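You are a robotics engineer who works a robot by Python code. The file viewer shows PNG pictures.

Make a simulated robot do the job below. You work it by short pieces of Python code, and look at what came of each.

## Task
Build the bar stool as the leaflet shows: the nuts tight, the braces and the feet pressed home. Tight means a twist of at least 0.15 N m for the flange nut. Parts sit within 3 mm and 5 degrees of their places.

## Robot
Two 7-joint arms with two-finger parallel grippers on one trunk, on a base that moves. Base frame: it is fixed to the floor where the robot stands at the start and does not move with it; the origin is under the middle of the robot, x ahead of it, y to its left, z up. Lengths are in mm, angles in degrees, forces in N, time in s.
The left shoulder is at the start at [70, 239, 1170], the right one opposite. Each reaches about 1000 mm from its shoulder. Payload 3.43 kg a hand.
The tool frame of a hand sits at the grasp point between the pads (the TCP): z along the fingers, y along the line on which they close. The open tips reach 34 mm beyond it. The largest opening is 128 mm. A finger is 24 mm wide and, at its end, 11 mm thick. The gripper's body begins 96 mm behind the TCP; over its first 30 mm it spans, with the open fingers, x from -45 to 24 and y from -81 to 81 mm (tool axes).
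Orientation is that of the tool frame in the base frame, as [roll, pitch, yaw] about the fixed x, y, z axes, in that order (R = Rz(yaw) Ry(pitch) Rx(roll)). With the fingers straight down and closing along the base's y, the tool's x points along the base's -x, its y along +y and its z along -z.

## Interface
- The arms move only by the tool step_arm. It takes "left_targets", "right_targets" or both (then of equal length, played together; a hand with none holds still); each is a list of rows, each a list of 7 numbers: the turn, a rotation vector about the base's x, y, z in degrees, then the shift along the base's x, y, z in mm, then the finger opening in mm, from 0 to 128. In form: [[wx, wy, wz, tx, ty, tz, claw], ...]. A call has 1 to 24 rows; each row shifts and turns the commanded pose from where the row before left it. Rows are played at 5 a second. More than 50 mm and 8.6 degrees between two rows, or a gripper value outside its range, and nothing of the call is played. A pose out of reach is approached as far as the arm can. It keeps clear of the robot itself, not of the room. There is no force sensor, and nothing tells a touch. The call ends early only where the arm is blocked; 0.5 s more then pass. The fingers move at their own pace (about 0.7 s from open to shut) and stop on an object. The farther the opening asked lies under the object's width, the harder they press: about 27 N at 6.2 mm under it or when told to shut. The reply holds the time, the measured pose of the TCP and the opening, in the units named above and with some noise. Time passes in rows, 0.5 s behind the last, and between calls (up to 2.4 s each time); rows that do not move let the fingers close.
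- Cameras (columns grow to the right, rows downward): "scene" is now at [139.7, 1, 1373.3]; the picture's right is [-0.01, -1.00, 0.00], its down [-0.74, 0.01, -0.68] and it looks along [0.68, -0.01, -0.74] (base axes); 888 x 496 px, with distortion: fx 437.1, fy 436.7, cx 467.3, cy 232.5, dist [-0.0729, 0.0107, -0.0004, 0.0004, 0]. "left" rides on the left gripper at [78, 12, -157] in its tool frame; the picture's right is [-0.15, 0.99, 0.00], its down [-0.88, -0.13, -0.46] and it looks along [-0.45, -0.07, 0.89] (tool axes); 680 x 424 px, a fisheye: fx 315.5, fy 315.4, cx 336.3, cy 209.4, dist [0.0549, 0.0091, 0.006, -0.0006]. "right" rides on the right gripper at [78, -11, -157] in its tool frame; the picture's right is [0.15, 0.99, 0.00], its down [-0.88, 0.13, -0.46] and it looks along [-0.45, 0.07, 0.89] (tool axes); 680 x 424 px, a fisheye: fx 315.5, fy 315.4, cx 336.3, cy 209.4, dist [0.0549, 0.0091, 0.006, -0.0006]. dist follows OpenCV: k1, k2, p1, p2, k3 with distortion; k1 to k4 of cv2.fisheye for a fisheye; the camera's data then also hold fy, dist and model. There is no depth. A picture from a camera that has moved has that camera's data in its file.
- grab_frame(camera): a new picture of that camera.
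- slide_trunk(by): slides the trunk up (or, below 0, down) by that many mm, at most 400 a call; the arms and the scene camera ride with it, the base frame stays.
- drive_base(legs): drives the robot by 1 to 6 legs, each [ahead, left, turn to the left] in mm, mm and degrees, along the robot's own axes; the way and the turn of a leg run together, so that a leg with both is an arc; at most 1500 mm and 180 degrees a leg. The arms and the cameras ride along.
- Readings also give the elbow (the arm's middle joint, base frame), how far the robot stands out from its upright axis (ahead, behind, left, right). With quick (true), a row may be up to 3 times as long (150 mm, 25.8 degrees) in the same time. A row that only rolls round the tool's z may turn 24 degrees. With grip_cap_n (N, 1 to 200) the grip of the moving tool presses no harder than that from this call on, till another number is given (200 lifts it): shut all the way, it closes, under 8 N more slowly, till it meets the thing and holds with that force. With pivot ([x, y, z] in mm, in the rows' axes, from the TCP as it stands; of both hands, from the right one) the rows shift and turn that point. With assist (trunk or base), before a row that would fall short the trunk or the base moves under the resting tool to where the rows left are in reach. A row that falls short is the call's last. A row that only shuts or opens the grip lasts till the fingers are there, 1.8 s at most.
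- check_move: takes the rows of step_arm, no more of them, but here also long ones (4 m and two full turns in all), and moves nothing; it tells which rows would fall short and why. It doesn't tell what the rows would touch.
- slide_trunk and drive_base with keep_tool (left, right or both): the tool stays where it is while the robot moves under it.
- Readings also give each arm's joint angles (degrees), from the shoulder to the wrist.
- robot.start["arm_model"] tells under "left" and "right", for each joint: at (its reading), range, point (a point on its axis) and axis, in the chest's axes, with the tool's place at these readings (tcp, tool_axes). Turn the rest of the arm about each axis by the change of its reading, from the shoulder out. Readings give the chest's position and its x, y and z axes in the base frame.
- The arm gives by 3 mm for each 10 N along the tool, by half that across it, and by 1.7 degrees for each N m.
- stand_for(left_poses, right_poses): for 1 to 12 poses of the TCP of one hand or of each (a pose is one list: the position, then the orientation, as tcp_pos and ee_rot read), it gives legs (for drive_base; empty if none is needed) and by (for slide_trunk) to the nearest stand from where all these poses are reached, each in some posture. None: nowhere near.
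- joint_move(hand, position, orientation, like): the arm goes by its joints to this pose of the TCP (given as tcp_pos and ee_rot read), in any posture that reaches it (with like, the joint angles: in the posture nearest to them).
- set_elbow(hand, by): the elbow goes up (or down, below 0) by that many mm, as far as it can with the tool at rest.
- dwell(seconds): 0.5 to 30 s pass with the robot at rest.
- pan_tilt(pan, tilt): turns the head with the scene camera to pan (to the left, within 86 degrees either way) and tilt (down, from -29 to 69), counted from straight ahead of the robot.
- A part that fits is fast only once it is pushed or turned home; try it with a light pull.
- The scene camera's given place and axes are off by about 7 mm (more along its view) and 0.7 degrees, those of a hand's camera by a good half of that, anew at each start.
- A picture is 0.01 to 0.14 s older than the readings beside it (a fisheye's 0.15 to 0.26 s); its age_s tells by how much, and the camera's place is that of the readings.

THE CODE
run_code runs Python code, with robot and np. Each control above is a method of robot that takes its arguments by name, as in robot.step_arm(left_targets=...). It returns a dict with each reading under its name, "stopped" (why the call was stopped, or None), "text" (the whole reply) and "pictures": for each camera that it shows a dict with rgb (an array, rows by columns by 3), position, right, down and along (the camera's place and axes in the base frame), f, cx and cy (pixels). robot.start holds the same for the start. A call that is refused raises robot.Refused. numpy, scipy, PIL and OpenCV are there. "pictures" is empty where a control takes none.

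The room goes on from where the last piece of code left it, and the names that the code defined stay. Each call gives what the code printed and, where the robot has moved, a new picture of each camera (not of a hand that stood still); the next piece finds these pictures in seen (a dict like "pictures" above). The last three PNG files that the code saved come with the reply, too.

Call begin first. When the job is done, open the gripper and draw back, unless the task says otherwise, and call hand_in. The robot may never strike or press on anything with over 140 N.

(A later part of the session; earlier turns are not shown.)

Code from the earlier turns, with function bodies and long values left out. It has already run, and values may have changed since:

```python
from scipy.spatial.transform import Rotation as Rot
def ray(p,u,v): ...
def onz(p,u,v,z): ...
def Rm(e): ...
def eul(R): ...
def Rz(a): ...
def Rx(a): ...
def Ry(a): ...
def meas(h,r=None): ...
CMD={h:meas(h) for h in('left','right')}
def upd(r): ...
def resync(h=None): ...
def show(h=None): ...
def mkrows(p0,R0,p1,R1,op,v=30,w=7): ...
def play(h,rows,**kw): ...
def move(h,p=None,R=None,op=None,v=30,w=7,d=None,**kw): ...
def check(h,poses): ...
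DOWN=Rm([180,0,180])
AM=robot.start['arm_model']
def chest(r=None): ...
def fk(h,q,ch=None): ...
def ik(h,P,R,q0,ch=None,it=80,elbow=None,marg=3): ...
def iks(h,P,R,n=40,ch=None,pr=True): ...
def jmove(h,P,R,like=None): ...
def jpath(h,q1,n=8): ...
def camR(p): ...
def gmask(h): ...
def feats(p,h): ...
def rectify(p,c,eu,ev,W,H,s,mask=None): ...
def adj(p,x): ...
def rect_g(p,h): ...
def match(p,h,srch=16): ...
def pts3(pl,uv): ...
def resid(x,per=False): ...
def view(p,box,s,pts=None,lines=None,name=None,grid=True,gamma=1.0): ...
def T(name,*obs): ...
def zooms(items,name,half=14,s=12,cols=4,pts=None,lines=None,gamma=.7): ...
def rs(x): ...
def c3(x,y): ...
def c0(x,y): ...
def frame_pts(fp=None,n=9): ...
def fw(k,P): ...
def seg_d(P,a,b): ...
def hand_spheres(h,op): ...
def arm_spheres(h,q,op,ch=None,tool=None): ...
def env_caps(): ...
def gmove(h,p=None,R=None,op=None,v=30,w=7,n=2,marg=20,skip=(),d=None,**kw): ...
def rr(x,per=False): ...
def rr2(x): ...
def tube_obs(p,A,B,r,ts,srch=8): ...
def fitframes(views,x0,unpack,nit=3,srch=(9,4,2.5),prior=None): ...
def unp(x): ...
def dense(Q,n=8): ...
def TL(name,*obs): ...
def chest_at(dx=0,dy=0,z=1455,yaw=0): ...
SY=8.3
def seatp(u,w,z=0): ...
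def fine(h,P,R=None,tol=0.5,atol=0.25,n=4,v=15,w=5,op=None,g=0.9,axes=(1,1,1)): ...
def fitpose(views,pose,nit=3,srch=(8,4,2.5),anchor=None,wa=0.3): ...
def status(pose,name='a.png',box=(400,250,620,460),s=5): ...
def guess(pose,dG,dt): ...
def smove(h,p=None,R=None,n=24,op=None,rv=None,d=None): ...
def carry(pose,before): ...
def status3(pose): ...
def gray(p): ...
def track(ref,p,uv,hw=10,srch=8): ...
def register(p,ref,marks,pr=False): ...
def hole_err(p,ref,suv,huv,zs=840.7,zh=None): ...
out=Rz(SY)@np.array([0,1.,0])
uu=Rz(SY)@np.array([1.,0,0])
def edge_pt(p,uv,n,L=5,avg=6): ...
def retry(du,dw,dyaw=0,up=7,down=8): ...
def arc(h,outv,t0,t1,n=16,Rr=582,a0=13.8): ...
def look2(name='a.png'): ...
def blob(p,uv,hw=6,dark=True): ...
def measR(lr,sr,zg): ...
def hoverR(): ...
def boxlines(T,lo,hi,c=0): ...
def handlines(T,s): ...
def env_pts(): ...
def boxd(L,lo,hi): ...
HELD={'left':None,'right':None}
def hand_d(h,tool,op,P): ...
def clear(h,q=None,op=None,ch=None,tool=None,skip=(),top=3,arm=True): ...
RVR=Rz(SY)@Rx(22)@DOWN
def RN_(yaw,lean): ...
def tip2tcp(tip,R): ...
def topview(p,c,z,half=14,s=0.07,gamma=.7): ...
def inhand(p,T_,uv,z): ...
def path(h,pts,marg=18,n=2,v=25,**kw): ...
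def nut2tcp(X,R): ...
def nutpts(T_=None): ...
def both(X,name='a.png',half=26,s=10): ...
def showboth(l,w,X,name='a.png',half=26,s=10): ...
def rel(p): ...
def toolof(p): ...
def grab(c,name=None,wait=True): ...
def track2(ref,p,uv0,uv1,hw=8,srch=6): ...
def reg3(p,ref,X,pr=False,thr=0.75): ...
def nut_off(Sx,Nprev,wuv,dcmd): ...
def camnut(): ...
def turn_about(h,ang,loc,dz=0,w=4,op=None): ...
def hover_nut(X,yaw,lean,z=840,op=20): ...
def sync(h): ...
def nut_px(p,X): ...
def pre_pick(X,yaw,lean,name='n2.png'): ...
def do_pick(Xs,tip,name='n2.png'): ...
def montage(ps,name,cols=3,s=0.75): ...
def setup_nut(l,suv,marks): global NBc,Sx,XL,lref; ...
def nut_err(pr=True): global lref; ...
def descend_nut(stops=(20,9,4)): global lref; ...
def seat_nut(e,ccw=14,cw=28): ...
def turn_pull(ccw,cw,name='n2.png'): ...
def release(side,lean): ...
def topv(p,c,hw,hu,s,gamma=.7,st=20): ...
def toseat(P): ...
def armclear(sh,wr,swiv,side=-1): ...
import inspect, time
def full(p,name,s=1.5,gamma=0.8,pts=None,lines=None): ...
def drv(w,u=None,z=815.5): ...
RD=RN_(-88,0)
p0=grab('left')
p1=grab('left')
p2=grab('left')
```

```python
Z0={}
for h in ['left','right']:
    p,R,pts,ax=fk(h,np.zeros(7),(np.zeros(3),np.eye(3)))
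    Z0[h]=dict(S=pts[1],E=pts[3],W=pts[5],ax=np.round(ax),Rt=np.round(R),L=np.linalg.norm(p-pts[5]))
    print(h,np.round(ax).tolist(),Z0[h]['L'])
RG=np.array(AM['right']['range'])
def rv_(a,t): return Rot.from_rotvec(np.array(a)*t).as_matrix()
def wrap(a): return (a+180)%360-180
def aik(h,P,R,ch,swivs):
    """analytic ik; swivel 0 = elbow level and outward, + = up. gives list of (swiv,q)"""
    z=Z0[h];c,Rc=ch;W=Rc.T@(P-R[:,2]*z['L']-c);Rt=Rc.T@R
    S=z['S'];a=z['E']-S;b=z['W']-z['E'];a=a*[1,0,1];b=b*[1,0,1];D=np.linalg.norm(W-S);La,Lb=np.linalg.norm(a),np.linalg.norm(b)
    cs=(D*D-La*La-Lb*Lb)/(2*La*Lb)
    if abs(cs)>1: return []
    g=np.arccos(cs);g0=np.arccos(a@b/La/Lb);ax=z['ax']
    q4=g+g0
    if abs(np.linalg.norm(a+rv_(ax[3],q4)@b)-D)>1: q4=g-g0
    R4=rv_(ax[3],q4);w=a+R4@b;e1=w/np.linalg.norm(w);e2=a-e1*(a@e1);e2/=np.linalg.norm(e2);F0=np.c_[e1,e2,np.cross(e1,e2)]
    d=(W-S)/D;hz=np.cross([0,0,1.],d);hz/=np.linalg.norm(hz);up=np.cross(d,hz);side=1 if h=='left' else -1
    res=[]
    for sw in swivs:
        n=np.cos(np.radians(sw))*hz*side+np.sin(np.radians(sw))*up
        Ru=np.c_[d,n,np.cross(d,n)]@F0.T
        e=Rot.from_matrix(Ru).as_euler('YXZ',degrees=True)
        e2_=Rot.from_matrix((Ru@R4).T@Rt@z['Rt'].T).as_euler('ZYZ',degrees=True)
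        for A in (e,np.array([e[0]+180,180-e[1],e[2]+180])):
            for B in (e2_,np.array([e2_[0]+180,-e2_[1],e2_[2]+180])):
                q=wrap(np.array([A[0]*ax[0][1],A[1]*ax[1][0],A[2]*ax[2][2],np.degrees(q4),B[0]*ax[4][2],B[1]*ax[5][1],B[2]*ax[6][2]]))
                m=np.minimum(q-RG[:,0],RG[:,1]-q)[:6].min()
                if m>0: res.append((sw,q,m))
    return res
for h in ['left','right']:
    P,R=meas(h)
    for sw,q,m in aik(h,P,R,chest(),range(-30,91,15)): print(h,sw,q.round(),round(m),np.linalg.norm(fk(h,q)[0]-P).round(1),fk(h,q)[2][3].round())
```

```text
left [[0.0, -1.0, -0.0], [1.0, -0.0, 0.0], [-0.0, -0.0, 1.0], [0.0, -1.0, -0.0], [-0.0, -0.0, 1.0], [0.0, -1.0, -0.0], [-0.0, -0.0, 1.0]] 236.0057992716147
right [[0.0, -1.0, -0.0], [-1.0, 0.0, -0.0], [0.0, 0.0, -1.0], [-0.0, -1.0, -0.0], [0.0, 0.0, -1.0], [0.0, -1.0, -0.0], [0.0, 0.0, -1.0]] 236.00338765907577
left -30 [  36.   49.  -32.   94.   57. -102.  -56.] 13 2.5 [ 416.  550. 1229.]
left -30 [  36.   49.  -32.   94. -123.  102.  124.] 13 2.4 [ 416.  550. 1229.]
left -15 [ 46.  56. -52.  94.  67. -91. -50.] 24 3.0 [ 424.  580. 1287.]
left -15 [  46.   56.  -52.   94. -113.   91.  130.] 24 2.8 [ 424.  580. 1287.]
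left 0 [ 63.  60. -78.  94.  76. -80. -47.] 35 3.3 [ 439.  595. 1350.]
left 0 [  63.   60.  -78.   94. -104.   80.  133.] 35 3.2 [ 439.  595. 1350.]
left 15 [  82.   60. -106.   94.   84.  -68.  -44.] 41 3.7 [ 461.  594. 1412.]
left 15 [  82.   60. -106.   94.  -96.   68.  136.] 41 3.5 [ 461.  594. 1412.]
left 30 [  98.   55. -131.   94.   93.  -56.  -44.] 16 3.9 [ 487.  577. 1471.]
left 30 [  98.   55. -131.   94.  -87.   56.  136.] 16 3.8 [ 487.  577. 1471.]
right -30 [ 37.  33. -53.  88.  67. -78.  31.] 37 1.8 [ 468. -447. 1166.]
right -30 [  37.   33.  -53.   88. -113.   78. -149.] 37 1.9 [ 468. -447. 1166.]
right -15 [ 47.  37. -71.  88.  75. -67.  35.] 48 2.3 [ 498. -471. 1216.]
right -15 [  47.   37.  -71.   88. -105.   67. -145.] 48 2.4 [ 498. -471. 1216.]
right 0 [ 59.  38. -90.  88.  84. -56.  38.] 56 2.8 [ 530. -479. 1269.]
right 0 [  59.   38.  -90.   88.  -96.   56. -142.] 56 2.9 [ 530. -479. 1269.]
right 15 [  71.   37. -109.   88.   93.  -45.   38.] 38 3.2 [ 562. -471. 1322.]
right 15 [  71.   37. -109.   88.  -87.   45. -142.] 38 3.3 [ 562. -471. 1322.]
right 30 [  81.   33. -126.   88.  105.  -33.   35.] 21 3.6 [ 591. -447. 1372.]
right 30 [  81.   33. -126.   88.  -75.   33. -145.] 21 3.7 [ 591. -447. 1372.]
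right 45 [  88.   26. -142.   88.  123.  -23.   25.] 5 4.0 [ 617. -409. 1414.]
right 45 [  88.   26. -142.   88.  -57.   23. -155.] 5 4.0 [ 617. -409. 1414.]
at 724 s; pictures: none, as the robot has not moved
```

```python
Pe,re,nme=env_pts();mk=np.array([n.startswith('frame') for n in nme]);PFr,rFr=Pe[mk],re[mk]
def aclear(h,q,ch):
    p,R,pts,ax=fk(h,q,ch)
    return min((seg_d(PFr,pts[4],pts[5])-44-rFr).min(),(seg_d(PFr,pts[3],pts[4])-55-rFr).min(),(seg_d(PFr,pts[1],pts[3])-62-rFr).min(),(seg_d(PFr,pts[5]-ax[5]*18,pts[5]+ax[5]*18)-47-rFr).min())
def chs(u,w,z,yaw):  # base at seat coords u,w ; yaw relative to the seat's u
    P=seatp(u,w,0);R=Rz(SY+yaw);return np.array([P[0],P[1],z])+R@[7,1.5,0],R
print('base now in seat coords',toseat(np.array([149.5,-1,830.3])).round())
t0=time.time();RES={}
NUTS={'LN':(-39.7,77.7),'LF':(39.7,77.7),'RN':(-39.7,-77.7),'RF':(39.7,-77.7)}
for nm_,(nu,nw) in NUTS.items():
    P=seatp(nu,nw,211);res=[]
    for u in (-800,-730,-660,-590,-520):
        for w in (-40,40,120,200,280,360,440,520,600):
            for z in (1200,1330,1455):
                for yaw in (-30,-8):
                    ch=chs(u,w,z,yaw);seenq=set()
                    for sw,q,m in aik('right',P,Rz(SY)@DOWN,ch,(-15,0,15,30,45,60)):
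                        if m<8 or sw in seenq: continue
                        seenq.add(sw)
                        res.append((round(aclear('right',q,ch)),u,w,z,yaw,sw,round(m),q.round()))
    res.sort(key=lambda x:-x[0]);RES[nm_]=res
    print(nm_,time.time()-t0)
    for x in res[:12]: print(x)
```

```text
base now in seat coords [-514.   54.    0.]
LN 1.7488341331481934
(75, -730, 360, 1455, -8, 45, 9, array([  96.,   15., -138.,   67.,  119.,  -51.,   30.]))
(75, -590, 440, 1455, -30, 45, 10, array([  98.,    4., -137.,   77.,  114.,  -48.,   29.]))
(73, -520, 360, 1200, -30, 60, 9, array([ 134.,    2., -138.,  101.,  140.,  -50.,   30.]))
(72, -520, 440, 1455, -30, 45, 8, array([ 102.,   10., -139.,   93.,  103.,  -44.,   42.]))
(72, -520, 520, 1330, -30, 45, 9, array([ 114.,   18., -138.,   94.,  116.,  -52.,   26.]))
(71, -590, 440, 1330, -30, 45, 13, array([ 110.,    7., -134.,   83.,  121.,  -55.,   28.]))
(71, -520, 280, 1330, -30, 60, 8, array([ 122.,   -9., -139.,  101.,  127.,  -39.,   47.]))
(71, -520, 520, 1330, -8, 45, 11, array([-52., 136.,  23., 113., 106., -47.,  38.]))
(71, -520, 600, 1330, -8, 45, 17, array([-49., 130.,  18., 105., 110., -49.,  23.]))
(71, -520, 600, 1455, -8, 30, 14, array([  99.,   60., -133.,   99.,   89.,  -55.,   30.]))
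(70, -660, 360, 1455, -30, 45, 11, array([  94.,   -9., -136.,   58.,  123.,  -54.,   25.]))
(69, -730, 440, 1455, -8, 45, 8, array([  96.,   21., -139.,   64.,  120.,  -52.,   22.]))
LF 2.6970131397247314
(86, -730, 280, 1455, -8, 30, 24, array([  84.,    1., -122.,   32.,  115.,  -68.,   20.]))
(86, -660, 440, 1455, -8, 45, 9, array([  95.,   20., -138.,   61.,  122.,  -53.,   20.]))
(85, -590, 360, 1455, -30, 45, 11, array([  93.,  -10., -136.,   55.,  124.,  -56.,   23.]))
(85, -590, 440, 1455, -30, 15, 25, array([  82.,    2., -109.,   51.,   96.,  -70.,   20.]))
(84, -730, 200, 1455, -8, 45, 10, array([  84.,  -10., -137.,   24.,  132.,  -68.,   20.]))
(84, -520, 440, 1455, -30, 45, 10, array([  98.,    3., -137.,   74.,  116.,  -49.,   28.]))
(83, -590, 440, 1330, -30, 30, 25, array([  99.,    2., -119.,   59.,  114.,  -70.,   21.]))
(81, -520, 520, 1330, -30, 30, 25, array([ 102.,   16., -122.,   75.,  110.,  -67.,   21.]))
(78, -730, 280, 1455, -8, 45, 10, array([  87.,   -1., -137.,   32.,  130.,  -64.,   18.]))
(78, -590, 440, 1455, -30, 30, 22, array([  88.,   -1., -123.,   51.,  110.,  -63.,   18.]))
(78, -520, 520, 1455, -30, 15, 38, array([  84.,   17., -109.,   68.,   92.,  -69.,   22.]))
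(77, -730, 200, 1455, -8, 30, 15, array([  82.,   -8., -123.,   24.,  117.,  -70.,   22.]))
RN 4.045023441314697
(70, -590, -40, 1200, -8, 0, 21, array([ 96.,  12., -86.,  97.,  97., -94.,  78.]))
(70, -520, -40, 1330, -8, -15, 14, array([  74.,   13.,  -81.,  111.,   78., -101.,   88.]))
(70, -520, 40, 1330, -8, -15, 14, array([  73.,   24.,  -78.,  117.,   78., -101.,   82.]))
(70, -520, 40, 1455, -8, -15, 22, array([ 62.,  24., -84., 111.,  64., -93.,  77.]))
(69, -520, -40, 1200, -8, 0, 21, array([ 96.,  14., -85., 111.,  98., -94.,  90.]))
(69, -520, -40, 1455, -8, -15, 22, array([ 65.,  14., -88., 106.,  65., -93.,  83.]))
(69, -520, 40, 1200, -8, 0, 21, array([ 97.,  24., -86., 116.,  99., -94.,  84.]))
(68, -520, 120, 1200, -8, 0, 22, array([ 98.,  35., -87., 119.,  99., -93.,  76.]))
(67, -590, -40, 1200, -8, -15, 8, array([  86.,   10.,  -73.,   97.,   88., -107.,   79.]))
(67, -590, -40, 1330, -8, -15, 16, array([ 76.,  11., -80.,  98.,  77., -99.,  77.]))
(64, -520, -40, 1200, -30, 0, 12, array([ 96., -11., -84.,  92.,  96., -95.,  74.]))
(63, -590, -40, 1455, -8, -15, 24, array([ 66.,  11., -86.,  92.,  67., -91.,  72.]))
RF 5.00362753868103
(69, -660, -40, 1200, -8, -15, 11, array([  89.,   -0.,  -74.,   60.,   81., -104.,   51.]))
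(69, -660, -40, 1200, -8, 0, 20, array([ 96.,   1., -87.,  60.,  94., -95.,  51.]))
(69, -590, 120, 1200, -8, -15, 9, array([  86.,   24.,  -72.,   88.,   86., -106.,   55.]))
(69, -590, 120, 1200, -8, 0, 20, array([ 96.,  25., -88.,  88.,  96., -95.,  55.]))
(69, -520, 120, 1200, -30, 0, 20, array([ 96.,   2., -86.,  82.,  95., -95.,  51.]))
(69, -520, 200, 1200, -8, 0, 21, array([ 98.,  40., -89., 104.,  97., -94.,  57.]))
(68, -660, -40, 1330, -8, -15, 20, array([ 79.,   0., -78.,  61.,  75., -95.,  50.]))
(68, -590, 40, 1200, -8, -15, 9, array([  87.,   15.,  -73.,   85.,   85., -106.,   61.]))
(68, -590, 40, 1200, -8, 0, 20, array([ 96.,  17., -87.,  85.,  95., -95.,  61.]))
(68, -590, 40, 1330, -8, -15, 17, array([ 76.,  16., -77.,  86.,  76., -98.,  60.]))
(68, -590, 120, 1330, -8, -15, 17, array([ 75.,  25., -75.,  89.,  76., -98.,  54.]))
(68, -520, 40, 1200, -30, -15, 10, array([  87.,   -8.,  -74.,   79.,   84., -105.,   56.]))
at 724 s; pictures: none, as the robot has not moved
```

```python
t0=time.time();CO=[]
SW=(-30,-15,0,15,30,45)
for u in (-730,-660,-590,-520):
    for w in (54,280,360,440,520,600,680):
        for z in (1330,1455):
            for yaw in (-45,-30,-15,-8,0):
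                ch=chs(u,w,z,yaw);tab={}
                for nm_,(nu,nw) in NUTS.items():
                    row={}
                    for sw,q,m in aik('right',seatp(nu,nw,211),Rz(SY)@DOWN,ch,SW):
                        if m<6 or sw in row or q[0]<0: continue
                        row[sw]=round(aclear('right',q,ch))
                    tab[nm_]=row
                CO.append(((u,w,z,yaw),tab))
def sc(tab,names):
    o=[]
    for n in names:
        r=tab[n];o.append(max([min(r[a],r[b]) for a,b in zip(SW[:-1],SW[1:]) if a in r and b in r] or [-99]))
    return min(o)
for names in (['LN','LF','RN','RF'],['LN','LF'],['RN','RF']):
    print(names)
    for k,tab in sorted(CO,key=lambda x:-sc(x[1],names))[:7]: print(k,sc(tab,names),{n:tab[n] for n in names})
for k,tab in CO:
    if k[:2]==(-520,54) and k[3]==-8: print(k,tab)
```

```text
['LN', 'LF', 'RN', 'RF']
(-520, 600, 1330, -30) 30 {'LN': {-30: 25, -15: 32, 0: 39, 15: 46, 30: 53, 45: 59}, 'LF': {-30: 13, -15: 24, 0: 35, 15: 48, 30: 44, 45: 23}, 'RN': {-30: 6, -15: -1, 0: 2, 15: 14, 30: 30, 45: 46}, 'RF': {-30: 31, -15: 40, 0: 47, 15: 44, 30: 36, 45: 24}}
(-520, 680, 1330, -8) 26 {'LN': {-15: 19, 0: 27, 15: 37}, 'LF': {-30: 7, -15: 14, 0: 26, 15: 45, 30: 25}, 'RN': {-30: 22, -15: 15, 0: 16, 15: 26, 30: 40}, 'RF': {-30: 21, -15: 33, 0: 38, 15: 29, 30: 15}}
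(-590, 600, 1455, -8) 25 {'LN': {-30: 18, -15: 31, 0: 44, 15: 55, 30: 65}, 'LF': {-30: 7, -15: 28, 0: 51, 15: 56, 30: 47}, 'RN': {-30: 10, -15: 6, 0: 12, 15: 25, 30: 34}, 'RF': {-30: 38, -15: 42, 0: 41, 15: 36, 30: 28, 45: 19}}
(-590, 600, 1455, 0) 23 {'LN': {-30: 19, -15: 32, 0: 45, 15: 57, 30: 67}, 'LF': {-30: 13, -15: 35, 0: 58, 15: 57, 30: 49}, 'RN': {-30: 9, -15: 4, 0: 10, 15: 23, 30: 27}, 'RF': {-30: 40, -15: 35, 0: 43, 15: 52, 30: 44, 45: 35}}
(-520, 600, 1455, -15) 16 {'LN': {-30: 23, -15: 36, 0: 49, 15: 60, 30: 70}, 'LF': {-30: 21, -15: 42, 0: 66, 15: 61, 30: 54}, 'RN': {-30: 4, -15: -1, 0: 6, 15: 16, 30: 18}, 'RF': {-30: 29, -15: 24, 0: 33, 15: 41, 30: 54, 45: 47}}
(-520, 680, 1330, 0) 16 {'LN': {-15: 19, 0: 26}, 'LF': {-30: 13, -15: 18, 0: 30, 15: 45}, 'RN': {-30: 23, -15: 15, 0: 16, 15: 26}, 'RF': {-30: 29, -15: 41, 0: 43, 15: 32, 30: 15}}
(-590, 600, 1330, -15) 12 {'LN': {-30: 26, -15: 33, 0: 40, 15: 47, 30: 53}, 'LF': {-30: 14, -15: 25, 0: 36, 15: 49, 30: 45}, 'RN': {-30: 4, -15: -3, 0: 0, 15: 12, 30: 29}, 'RF': {-30: 33, -15: 42, 0: 48, 15: 47, 30: 38, 45: 27}}
['LN', 'LF']
(-520, 520, 1455, -30) 61 {'LN': {-30: 37, -15: 47, 0: 49, 15: 48, 30: 61, 45: 75}, 'LF': {-30: 37, -15: 56, 0: 64, 15: 78, 30: 76, 45: 68}}
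(-520, 440, 1455, -45) 60 {'LN': {-30: 41, -15: 43, 0: 47, 15: 47, 30: 60, 45: 75}, 'LF': {-30: 33, -15: 51, 0: 68, 15: 81, 30: 74, 45: 61}}
(-520, 600, 1455, -15) 60 {'LN': {-30: 23, -15: 36, 0: 49, 15: 60, 30: 70}, 'LF': {-30: 21, -15: 42, 0: 66, 15: 61, 30: 54}}
(-660, 520, 1330, -8) 57 {'LN': {-30: 40, -15: 45, 0: 43, 15: 57, 30: 62}, 'LF': {-30: 34, -15: 45, 0: 55, 15: 65, 30: 67, 45: 48}}
(-660, 520, 1455, -8) 57 {'LN': {-30: 30, -15: 42, 0: 52, 15: 61, 30: 68}, 'LF': {-30: 17, -15: 36, 0: 55, 15: 65, 30: 57, 45: 45}}
(-590, 600, 1455, 0) 57 {'LN': {-30: 19, -15: 32, 0: 45, 15: 57, 30: 67}, 'LF': {-30: 13, -15: 35, 0: 58, 15: 57, 30: 49}}
(-520, 520, 1330, -30) 57 {'LN': {-15: 30, 0: 28, 15: 43, 30: 57, 45: 72}, 'LF': {-30: 55, -15: 39, 0: 38, 15: 61, 30: 81, 45: 61}}
['RN', 'RF']
(-520, 54, 1330, 0) 57 {'RN': {-15: 70, 0: 59, 15: 23, 30: -17, 45: -47}, 'RF': {-15: 67, 0: 57, 15: 22, 30: -17, 45: -48}}
(-590, 54, 1330, -8) 56 {'RN': {-15: 56, 0: 57, 15: 24, 30: -12, 45: -50}, 'RF': {-30: 68, -15: 68, 0: 55, 15: 22, 30: -14, 45: -52}}
(-520, 54, 1330, -8) 56 {'RN': {-15: 70, 0: 58, 15: 23, 30: -16, 45: -50}, 'RF': {-15: 67, 0: 56, 15: 22, 30: -16, 45: -51}}
(-520, 54, 1455, 0) 56 {'RN': {-30: 56, -15: 71, 0: 45, 15: 10, 30: -29}, 'RF': {-30: 67, -15: 67, 0: 39, 15: 5, 30: -33}}
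(-590, 54, 1330, 0) 55 {'RN': {-15: 64, 0: 57, 15: 24, 30: -14, 45: -52}, 'RF': {-15: 67, 0: 55, 15: 22, 30: -15, 45: -52}}
(-520, 54, 1330, -15) 55 {'RN': {-15: 66, 0: 57, 15: 24, 30: -14, 45: -53}, 'RF': {-15: 67, 0: 55, 15: 22, 30: -15, 45: -51}}
(-520, 54, 1455, -8) 51 {'RN': {-30: 51, -15: 67, 0: 43, 15: 8, 30: -30, 45: -36}, 'RF': {-30: 68, -15: 66, 0: 37, 15: 3, 30: -34, 45: -35}}
(-520, 54, 1330, -8) {'LN': {-15: 25, 0: 20, 15: -28, 30: -35, 45: -19}, 'LF': {-15: 14, 0: 11, 15: -24, 30: -47, 45: -33}, 'RN': {-15: 70, 0: 58, 15: 23, 30: -16, 45: -50}, 'RF': {-15: 67, 0: 56, 15: 22, 30: -16, 45: -51}}
(-520, 54, 1455, -8) {'LN': {-30: 20, -15: 18, 0: -6, 15: -62, 30: 1, 45: 33}, 'LF': {-30: 1, -15: 3, 0: -21, 15: -60, 30: -6, 45: 22}, 'RN': {-30: 51, -15: 67, 0: 43, 15: 8, 30: -30, 45: -36}, 'RF': {-30: 68, -15: 66, 0: 37, 15: 3, 30: -34, 45: -35}}
at 724 s; pictures: none, as the robot has not moved
```

```python
ok=path('right',[(seatp(35,-215,190),RVR),(seatp(30,-330,300),Rz(SY)@Rx(10)@DOWN),(seatp(-60,-400,320),Rz(SY)@DOWN),(seatp(-260,-400,320),Rz(SY)@DOWN)],marg=18)
show('right')
ok=path('left',[(np.array([600,420,1100.]),RD),(np.array([480,400,1130.]),RD)],marg=18)
show('left')
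```

```text
[  33. -211.  193.] elb [-198. -510.  547.] [(88, ('finger', 'frame2')), (94, ('body', 'frame2'))]
[  28. -331.  300.] elb [-246. -555.  620.] [(101, ('finger', 'posts')), (101, ('wrist', 'frame2'))]
[ -62. -399.  322.] elb [-330. -598.  639.] [(118, ('finger', 'posts')), (129, ('wrist', 'frame2'))]
[-253. -400.  318.] elb [-505. -623.  618.] [(180, ('wrist', 'frame2')), (181, ('body', 'frame2'))]
right [473.4, -412.7, 1148.6] [179.9, 0.0, -171.6] op 0.0 J [91.4, 90.0, -107.6, 144.2, -103.3, 80.5, -132.8] elb [255.9, -669.4, 1447.8]
t 736.9 chest [156.0, 0.6, 1456.4] base [149.5, -1.0, 0.3] stopped None
[ -1. 404. 268.] elb [-213.  662.  574.] [(115, ('held', 'bottle')), (142, ('wrist', 'frame1'))]
[-124.  401.  301.] elb [-282.  693.  599.] [(118, ('held', 'frame1')), (149, ('wrist', 'frame1'))]
left [485.2, 399.1, 1131.2] [-179.9, -0.4, 100.1] op 27.0 J [67.0, 85.1, -85.6, 142.7, 73.9, -80.7, -21.3] elb [286.6, 665.2, 1429.1]
t 743.7 chest [154.0, -0.4, 1456.8] base [149.5, -1.0, 0.3] stopped None
at 744 s; pictures: scene, right, left
```

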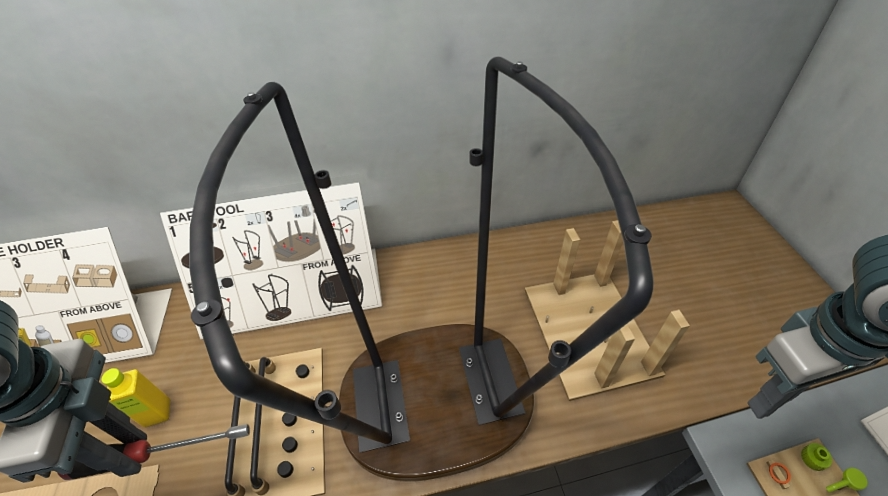

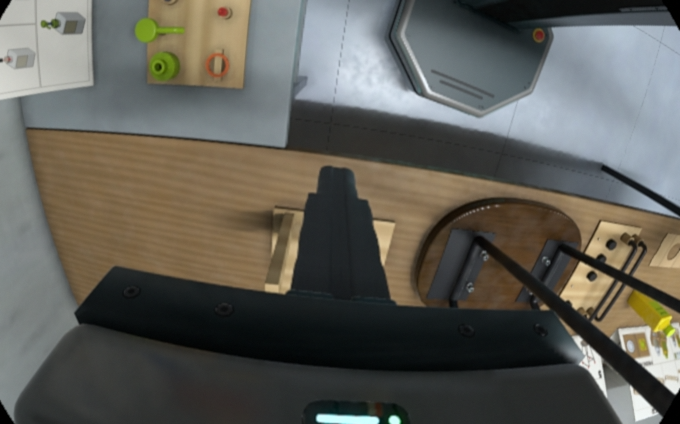

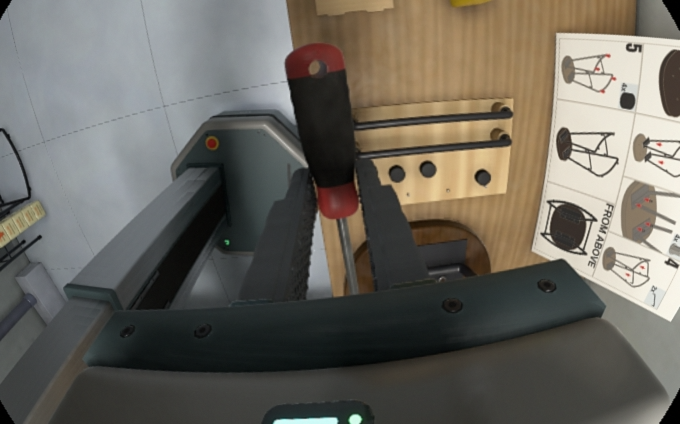

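```python
r=upd(robot.drive_base(legs=[[-300,0,0]]));resync();show('left');show('right')
def HO(PL,head,tilt=0):
    # left holds the driver, tip toward heading 'head'; gives left R, right P, right R options
    RL=Rz(head)@Ry(tilt)@DOWN
    zR=-RL[:,0];yR=RL[:,2];RR=np.c_[np.cross(yR,zR),yR,zR]
    PR=PL+RL@np.array([63,0,23.5])
    return RL,PR,RR,RR@np.diag([-1,-1,1.])
PLh=np.array([330,60,1100.])
for head,tilt in ((50,0),(50,25)):
    RL,PR,RRa,RRb=HO(PLh,head,tilt)
    print(head,tilt,RL.round(2).tolist(),PR.round())
    for sw,q,m in aik('left',PLh,RL,chest(),(0,15)): print(' L',sw,q.round(),round(m))
    for RR in (RRa,RRb):
        for sw,q,m in aik('right',PR,RR,chest(),(-15,15)): print(' R',RR[:,0].round(1),sw,q.round(),round(m))
```

```text
left [194.4, 397.2, 1130.2] [-179.8, -0.1, 99.6] op 27.0 J [67.0, 85.1, -85.6, 142.7, 74.0, -80.7, -21.3] elb [-5.8, 665.7, 1433.9]
t 746.5 chest [-140.0, -0.5, 1456.4] base [-142.3, 1.2, -0.3] stopped None
right [176.9, -416.0, 1148.1] [179.9, 0.0, -172.3] op 0.0 J [91.4, 89.8, -107.6, 144.0, -103.2, 80.5, -132.8] elb [-44.2, -668.3, 1448.5]
t 746.5 chest [-140.0, -0.5, 1456.4] base [-142.3, 1.2, -0.3] stopped None
50 0 [[-0.64, -0.77, -0.0], [-0.77, 0.64, 0.0], [0.0, 0.0, -1.0]] [ 290.   12. 1076.]
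 L 0 [ 79.  26. -97. 118.  76. -85. 143.] 26
 L 0 [  79.   26.  -97.  118. -104.   85.  -37.] 26
 L 15 [  91.   24. -112.  118.   80.  -71.  146.] 26
 L 15 [  91.   24. -112.  118. -100.   71.  -34.] 26
 R [ 0.8 -0.6 -0. ] -15 [ 31.  41. -92. 121. -72. -37.  15.] 23
 R [ 0.8 -0.6 -0. ] -15 [  31.   41.  -92.  121.  108.   37. -165.] 23
 R [ 0.8 -0.6 -0. ] 15 [  58.   33. -128.  121.  -70.  -64.   27.] 19
 R [ 0.8 -0.6 -0. ] 15 [  58.   33. -128.  121.  110.   64. -153.] 19
 R [-0.8  0.6  0. ] -15 [  31.   41.  -92.  121.  -72.  -37. -165.] 23
 R [-0.8  0.6  0. ] -15 [ 31.  41. -92. 121. 108.  37.  15.] 23
 R [-0.8  0.6  0. ] 15 [  58.   33. -128.  121.  -70.  -64. -153.] 19
 R [-0.8  0.6  0. ] 15 [  58.   33. -128.  121.  110.   64.   27.] 19
50 25 [[-0.58, -0.77, -0.27], [-0.69, 0.64, -0.32], [0.42, 0.0, -0.91]] [ 287.    9. 1105.]
 L 0 [ 76.  35. -94. 110.  96. -69. 121.] 34
 L 0 [ 76.  35. -94. 110. -84.  69. -59.] 34
 L 15 [  89.   33. -112.  110.  104.  -55.  118.] 34
 L 15 [  89.   33. -112.  110.  -76.   55.  -62.] 34
 R [ 0.8 -0.6 -0. ] -15 [ 43.  40. -91. 138. -11. -53. -28.] 6
 R [ 0.8 -0.6 -0. ] 15 [  71.   32. -126.  138.  -26.  -63.    5.] 6
 R [ 0.8 -0.6 -0. ] 15 [  71.   32. -126.  138.  154.   63. -175.] 6
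 R [-0.8  0.6  0. ] -15 [ 43.  40. -91. 138. -11. -53. 152.] 6
 R [-0.8  0.6  0. ] 15 [  71.   32. -126.  138.  -26.  -63. -175.] 6
 R [-0.8  0.6  0. ] 15 [  71.   32. -126.  138.  154.   63.    5.] 6
at 747 s; pictures: scene, right, left
```

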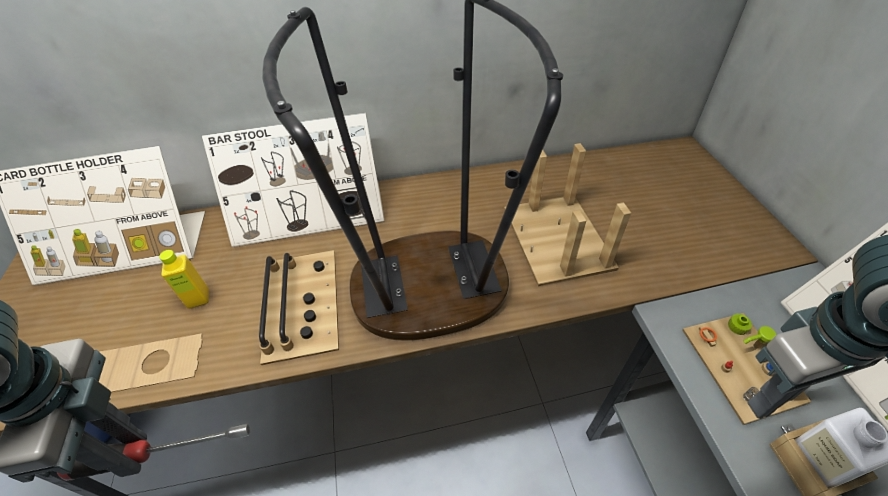

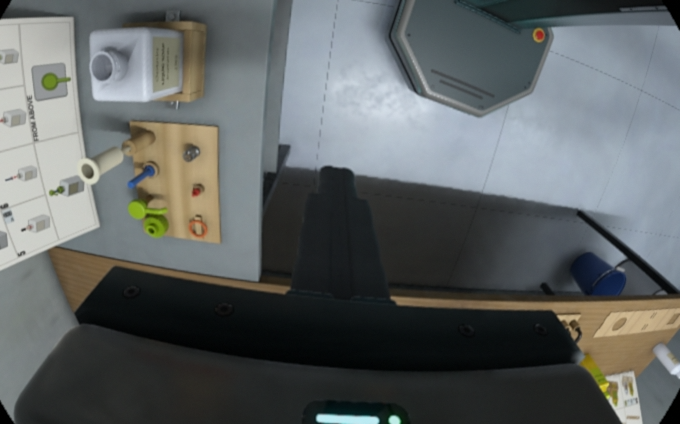

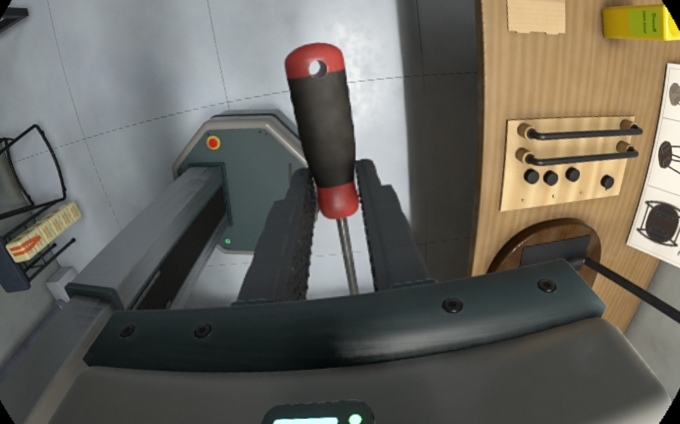

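```python
PLh=np.array([325,70,1100.])
RLh,PRh,RRa,RRb=HO(PLh,42,0)
ok=path('left',[(np.array([270,300,1110.]),Rz(-50)@DOWN),(PLh,RLh)],marg=25,n=4,v=35)
show('left')
Ppre=PRh-RRa[:,2]*130
for RR in (RRa,RRb):
    for sw,q,m in aik('right',Ppre,RR,chest(),(-15,0,15)): print(' R',RR[:,0].round(1),sw,q.round(),round(m))
```

```text
[-351.  332.  281.] elb [-444.  660.  540.] [(144, ('held', 'frame1')), (165, ('wrist', 'frame1'))]
[-330.   98.  269.] elb [-316.  433.  463.] [(67, ('wrist', 'frame1')), (69, ('fore', 'frame1'))]
left [324.9, 69.3, 1099.6] [180.0, -0.1, -138.1] op 27.0 J [65.0, 27.1, -80.2, 120.4, 69.6, -99.0, 131.8] elb [290.9, 403.0, 1293.6]
t 754.7 chest [-137.6, -0.7, 1456.8] base [-142.3, 1.2, -0.3] stopped None
 R [ 0.7 -0.7 -0. ] -15 [ 15.  49. -93. 130. -86. -49.  12.] 14
 R [ 0.7 -0.7 -0. ] -15 [  15.   49.  -93.  130.   94.   49. -168.] 14
 R [ 0.7 -0.7 -0. ] 0 [  32.   46. -115.  130.  -84.  -63.   14.] 14
 R [ 0.7 -0.7 -0. ] 0 [  32.   46. -115.  130.   96.   63. -166.] 14
 R [ 0.7 -0.7 -0. ] 15 [  45.   39. -134.  130.  -81.  -78.   16.] 13
 R [ 0.7 -0.7 -0. ] 15 [  45.   39. -134.  130.   99.   78. -164.] 13
 R [-0.7  0.7  0. ] -15 [  15.   49.  -93.  130.  -86.  -49. -168.] 14
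 R [-0.7  0.7  0. ] -15 [ 15.  49. -93. 130.  94.  49.  12.] 14
 R [-0.7  0.7  0. ] 0 [  32.   46. -115.  130.  -84.  -63. -166.] 14
 R [-0.7  0.7  0. ] 0 [  32.   46. -115.  130.   96.   63.   14.] 14
 R [-0.7  0.7  0. ] 15 [  45.   39. -134.  130.  -81.  -78. -164.] 13
 R [-0.7  0.7  0. ] 15 [  45.   39. -134.  130.   99.   78.   16.] 13
at 755 s; pictures: scene, left
```

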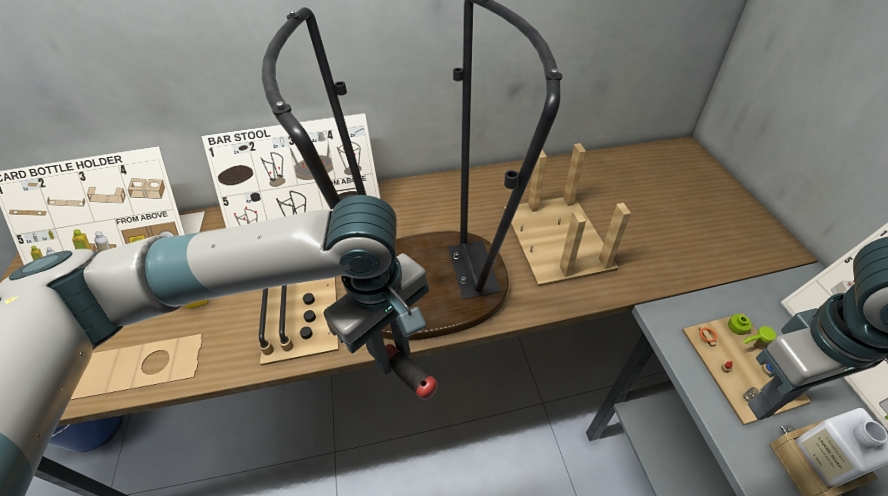

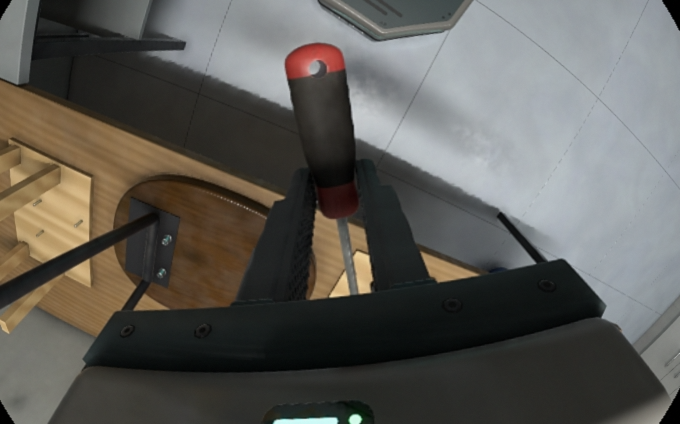

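```python
ok=path('right',[(np.array([220,-300,1100.]),Rz(SY)@DOWN)],marg=25,n=4,v=35)
P1=np.array([240,-230,1076.])
S=aik('right',P1,RRb,chest(),(0,));print([(q.round(),m) for s,q,m in S])
qq=[q for s,q,m in S if q[5]>0][0]
show('right')
r=jmove('right',P1,RRb,like=qq);show('right')
ok=path('right',[(Ppre,RRb)],marg=25,n=4,v=30)
move('right',op=50);show('right')
```

```text
[-487. -253.  271.] elb [-621. -552.  592.] [(227, ('wrist', 'frame2')), (244, ('fore', 'frame2'))]
[(array([-33.,  48., -15., 123.,   4.,  17., 114.]), np.float64(20.633986648246832))]
right [220.0, -301.2, 1101.5] [-179.9, -0.1, -171.8] op 0.0 J [84.7, 65.0, -110.0, 143.0, -111.7, 77.3, -107.7] elb [130.9, -616.5, 1422.4]
t 756.1 chest [-135.8, -0.5, 1455.2] base [-142.3, 1.2, -0.3] stopped None
right [240.3, -229.1, 1075.4] [90.0, 0.0, 132.0] op 0.0 J [-32.6, 49.7, -16.2, 123.2, 9.1, 17.6, 109.0] elb [-201.3, -558.7, 1197.2]
t 763.0 chest [-138.9, -1.2, 1456.0] base [-142.3, 1.2, -0.3] stopped None
[-490.   -8.  249.] elb [-970. -323.  286.] [(327, ('finger', 'frame1')), (328, ('finger', 'frame2'))]
right [183.2, -59.1, 1077.0] [90.1, 0.0, 132.0] op 49.7 J [-31.2, 30.0, -31.7, 130.8, 0.4, 1.2, 94.7] elb [-247.8, -436.9, 1116.8]
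t 766.8 chest [-139.4, 0.2, 1457.5] base [-142.3, 1.2, -0.3] stopped None
at 767 s; pictures: scene, right
```

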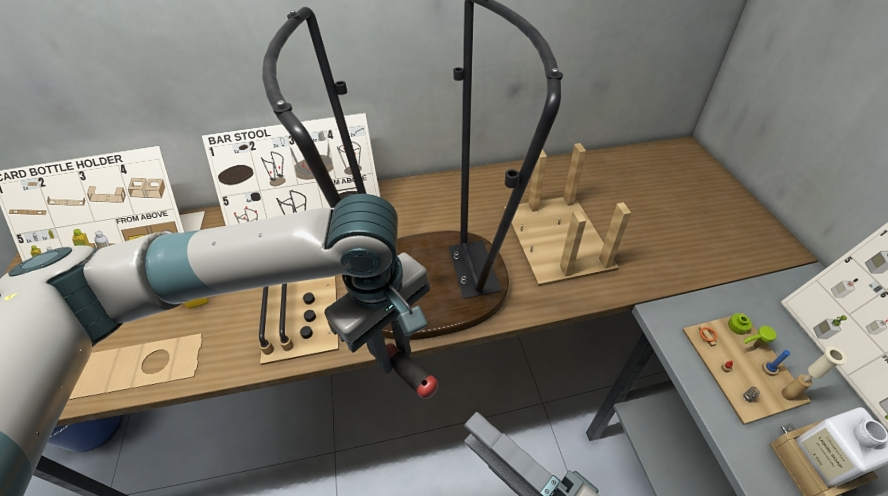

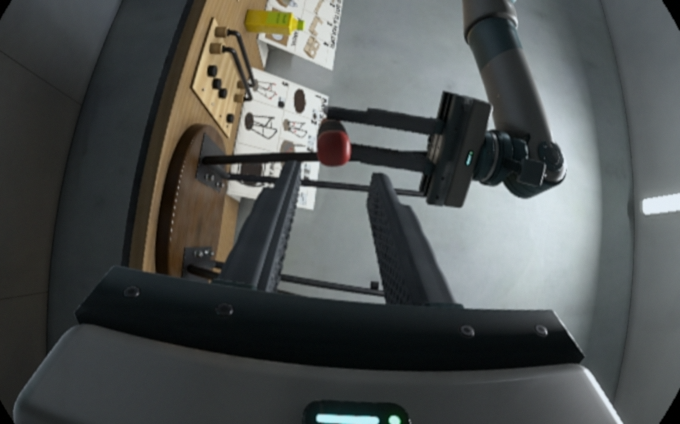

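```python
def axis_line(tool,z0,z1,x=0,y=0): return np.array([tool[0]+tool[1]@[x,y,z] for z in np.linspace(z0,z1,8)])
def dline(toolL): return np.array([toolL[0]+toolL[1]@[x,0,23.5] for x in np.linspace(84,-146,12)])
r=move('right',PRh-RRb[:,2]*65,RRb,v=15);show('right')
pr=grab('right');pl=grab('left')
TR=meas('right');TL=meas('left')
L=[dline(TL),(axis_line(TR,0,280),1)]
montage([view(pr,(270,90,410,230),5,lines=L,gamma=.7),view(pl,(250,0,390,140),5,lines=L,gamma=.7)],'a.png',2,1)
print(((dline(TL)[[0,-1]]-TR[0])@TR[1]).round(1))
```

```text
right [231.3, -14.9, 1077.4] [90.2, 0.0, 132.0] op 49.7 J [-22.1, 24.3, -35.9, 127.8, 1.1, -5.7, 93.9] elb [-200.0, -399.0, 1079.4]
t 768.5 chest [-138.4, -0.2, 1455.9] base [-142.3, 1.2, -0.3] stopped None
[[ -0.8  -0.5  40.9]
 [ -2.   -0.5 270.9]]
at 769 s; pictures: scene, right, a.png
```

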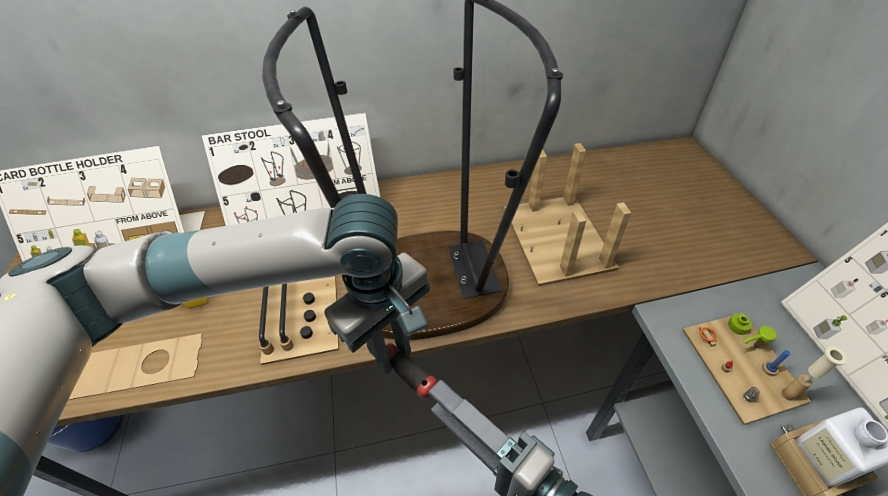

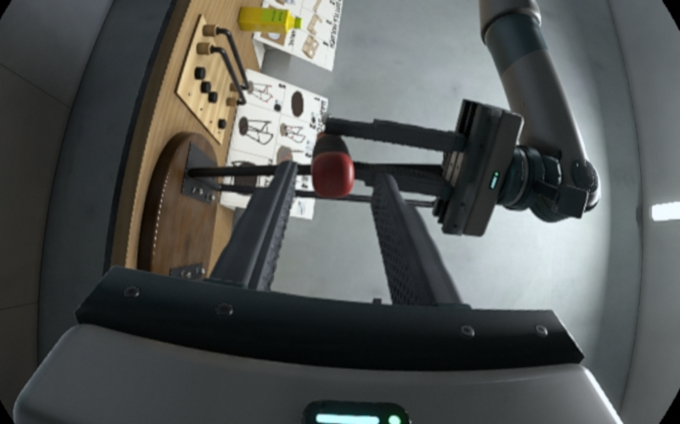

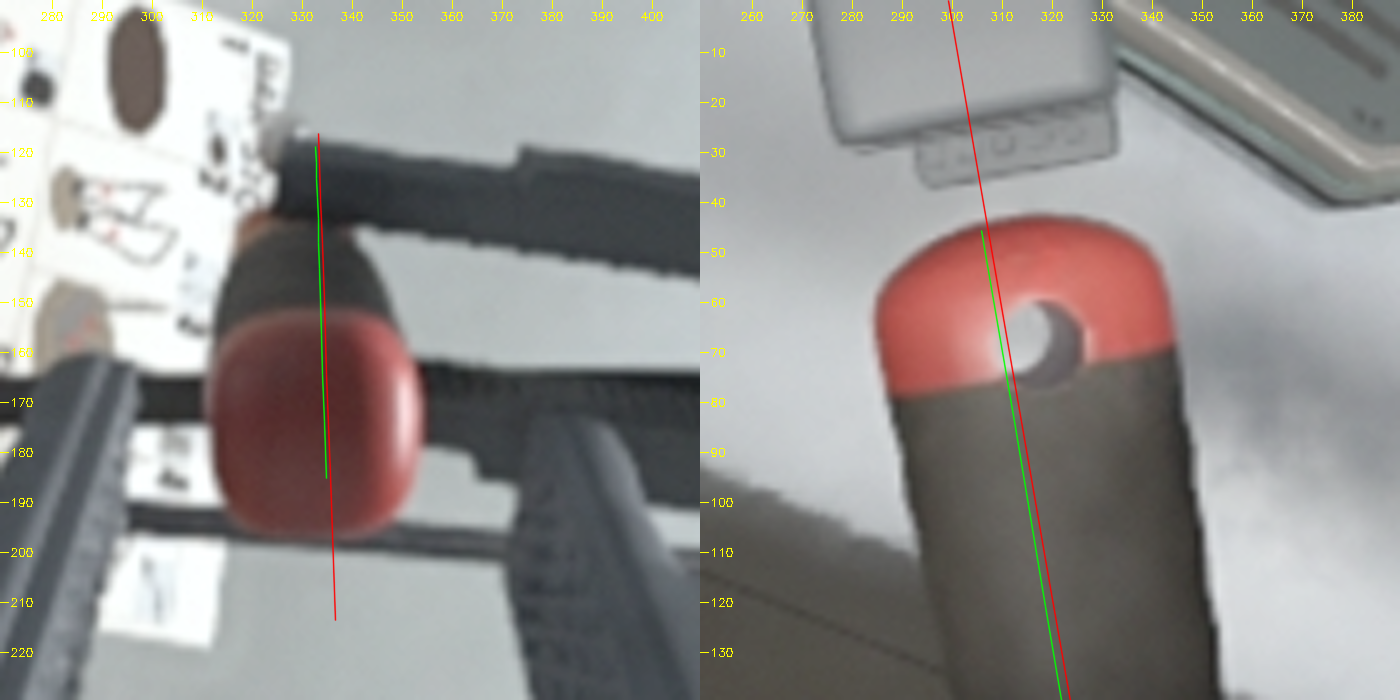

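```python
def onplane(p,u,v,P0,n):
    o,d=ray(p,u,v);return o+d*((P0-o)@n)/(d@n)
tl=pl['tool'];zL=tl[1][:,2]
def inL(u,v,z): return (onplane(pl,u,v,tl[0]+zL*z,zL)-tl[0])@tl[1]
for nm_,(u,v,z) in dict(h75=(316,74,25),h135=(326,135,26),col=(337.5,200,27),sh=(353.3,288,30),upL=(276,27,-6),upR=(333,19,-6),loL=(293,36,49),loR=(333,30,49)).items():
    print(nm_,inL(u,v,z).round(1))
print('right tcp in left frame',((TR[0]-tl[0])@tl[1]).round(1),(tl[1].T@TR[1][:,2]).round(3))
tr=pr['tool'];xR=tr[1][:,0]
def inR(u,v,z): return (onplane(pr,u,v,tr[0]+tr[1][:,2]*z,tr[1][:,2])-tr[0])@tr[1]
for nm_,(u,v,z) in dict(endc=(332.5,174.5,50),l=(310,172,52),r=(354.5,176,52),top=(333,151.5,58),bot=(333,197,45),sock=(326,117,260),fl=(296,162,34),fr=(376,173,34)).items(): print(nm_,inR(u,v,z).round(1))
montage([view(pr,(300,100,360,160),12,gamma=.7),view(pl,(300,170,390,300),5.5,gamma=.7)],'a.png',2,1)
```

```text
h75 [67.9  1.2 25. ]
h135 [33.  1. 26.]
col [-9.3  1.2 27. ]
sh [-85.8   1.9  30. ]
upL [ 93.  -10.5  -6. ]
upR [92.1 14.3 -6. ]
loL [ 92.2 -10.1  49. ]
loR [91.7 14.  49. ]
right tcp in left frame [124.8  -0.8  24. ] [-1.     0.002 -0.001]
endc [ 1.1 -2.7 50. ]
l [  0.  -18.1  52. ]
r [ 1.4 12.6 52. ]
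top [14.9 -4.3 58. ]
bot [-13.3  -0.3  45. ]
sock [ -0.7 -10.3 260. ]
fl [ 12.3 -27.2  34. ]
fr [12.2 23.2 34. ]
at 769 s; pictures: a.png
```

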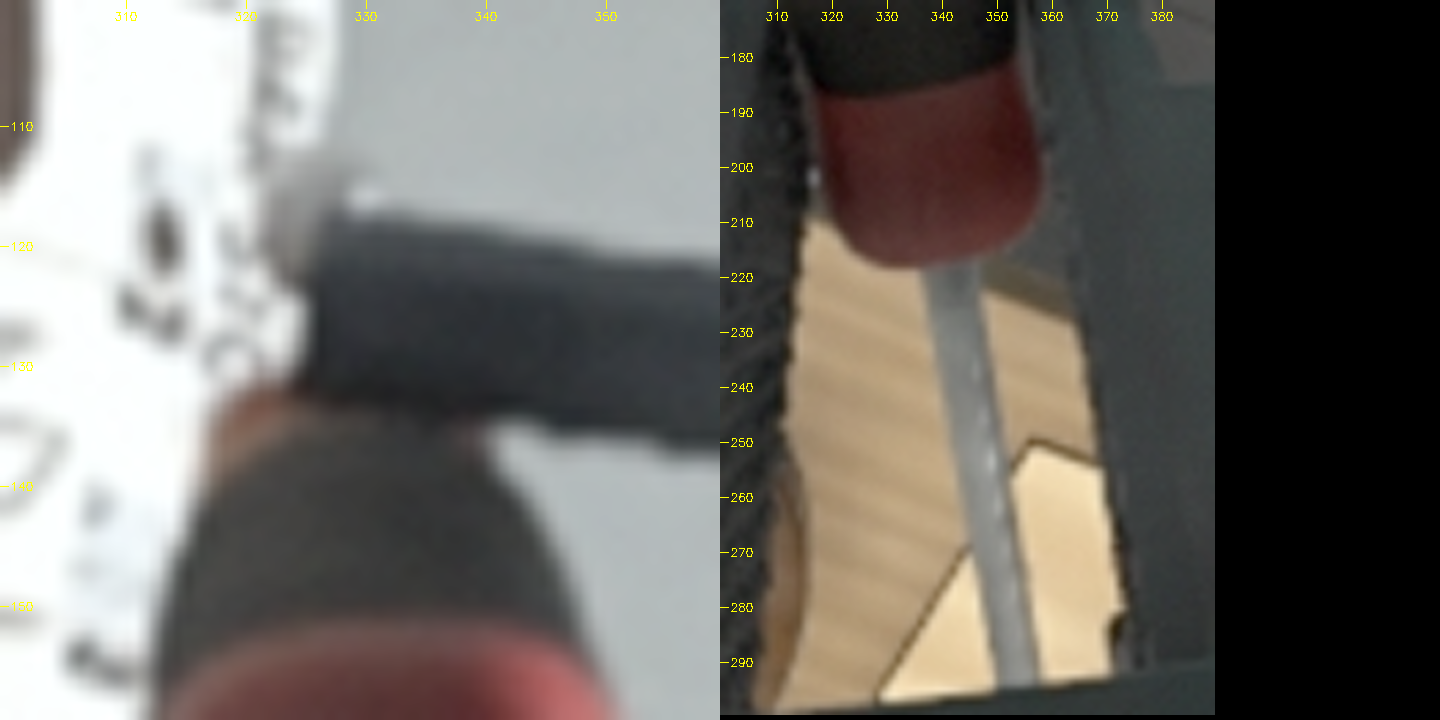

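```python
P0,R0=CMD['right']
RR=R0@Rx(2.0)
print(RR[:,2].round(3),R0[:,1].round(2))
Pg=P0+R0@np.array([0,-1.2,66])
r=move('right',Pg-RR[:,2]*30,RR,v=12);p1=grab('right')
r=move('right',Pg,RR,v=10);show('right')
pr=grab('right');pl=grab('left');TR=meas('right')
montage([view(pr,(270,90,410,230),5,lines=[(axis_line(pr['tool'],0,210),1)],gamma=.7),view(pl,(230,0,430,200),3.5,gamma=.7)],'a.png',2,1)
```

```text
[ 0.743  0.669 -0.035] [ 0. -0.  1.]
right [280.9, 29.7, 1076.4] [91.9, -0.2, 131.9] op 49.7 J [-13.1, 19.1, -39.6, 123.8, -2.4, -13.4, 98.2] elb [-140.6, -360.3, 1048.9]
t 772.4 chest [-138.5, -0.8, 1458.1] base [-142.3, 1.2, -0.3] stopped None
at 773 s; pictures: scene, right, a.png
```

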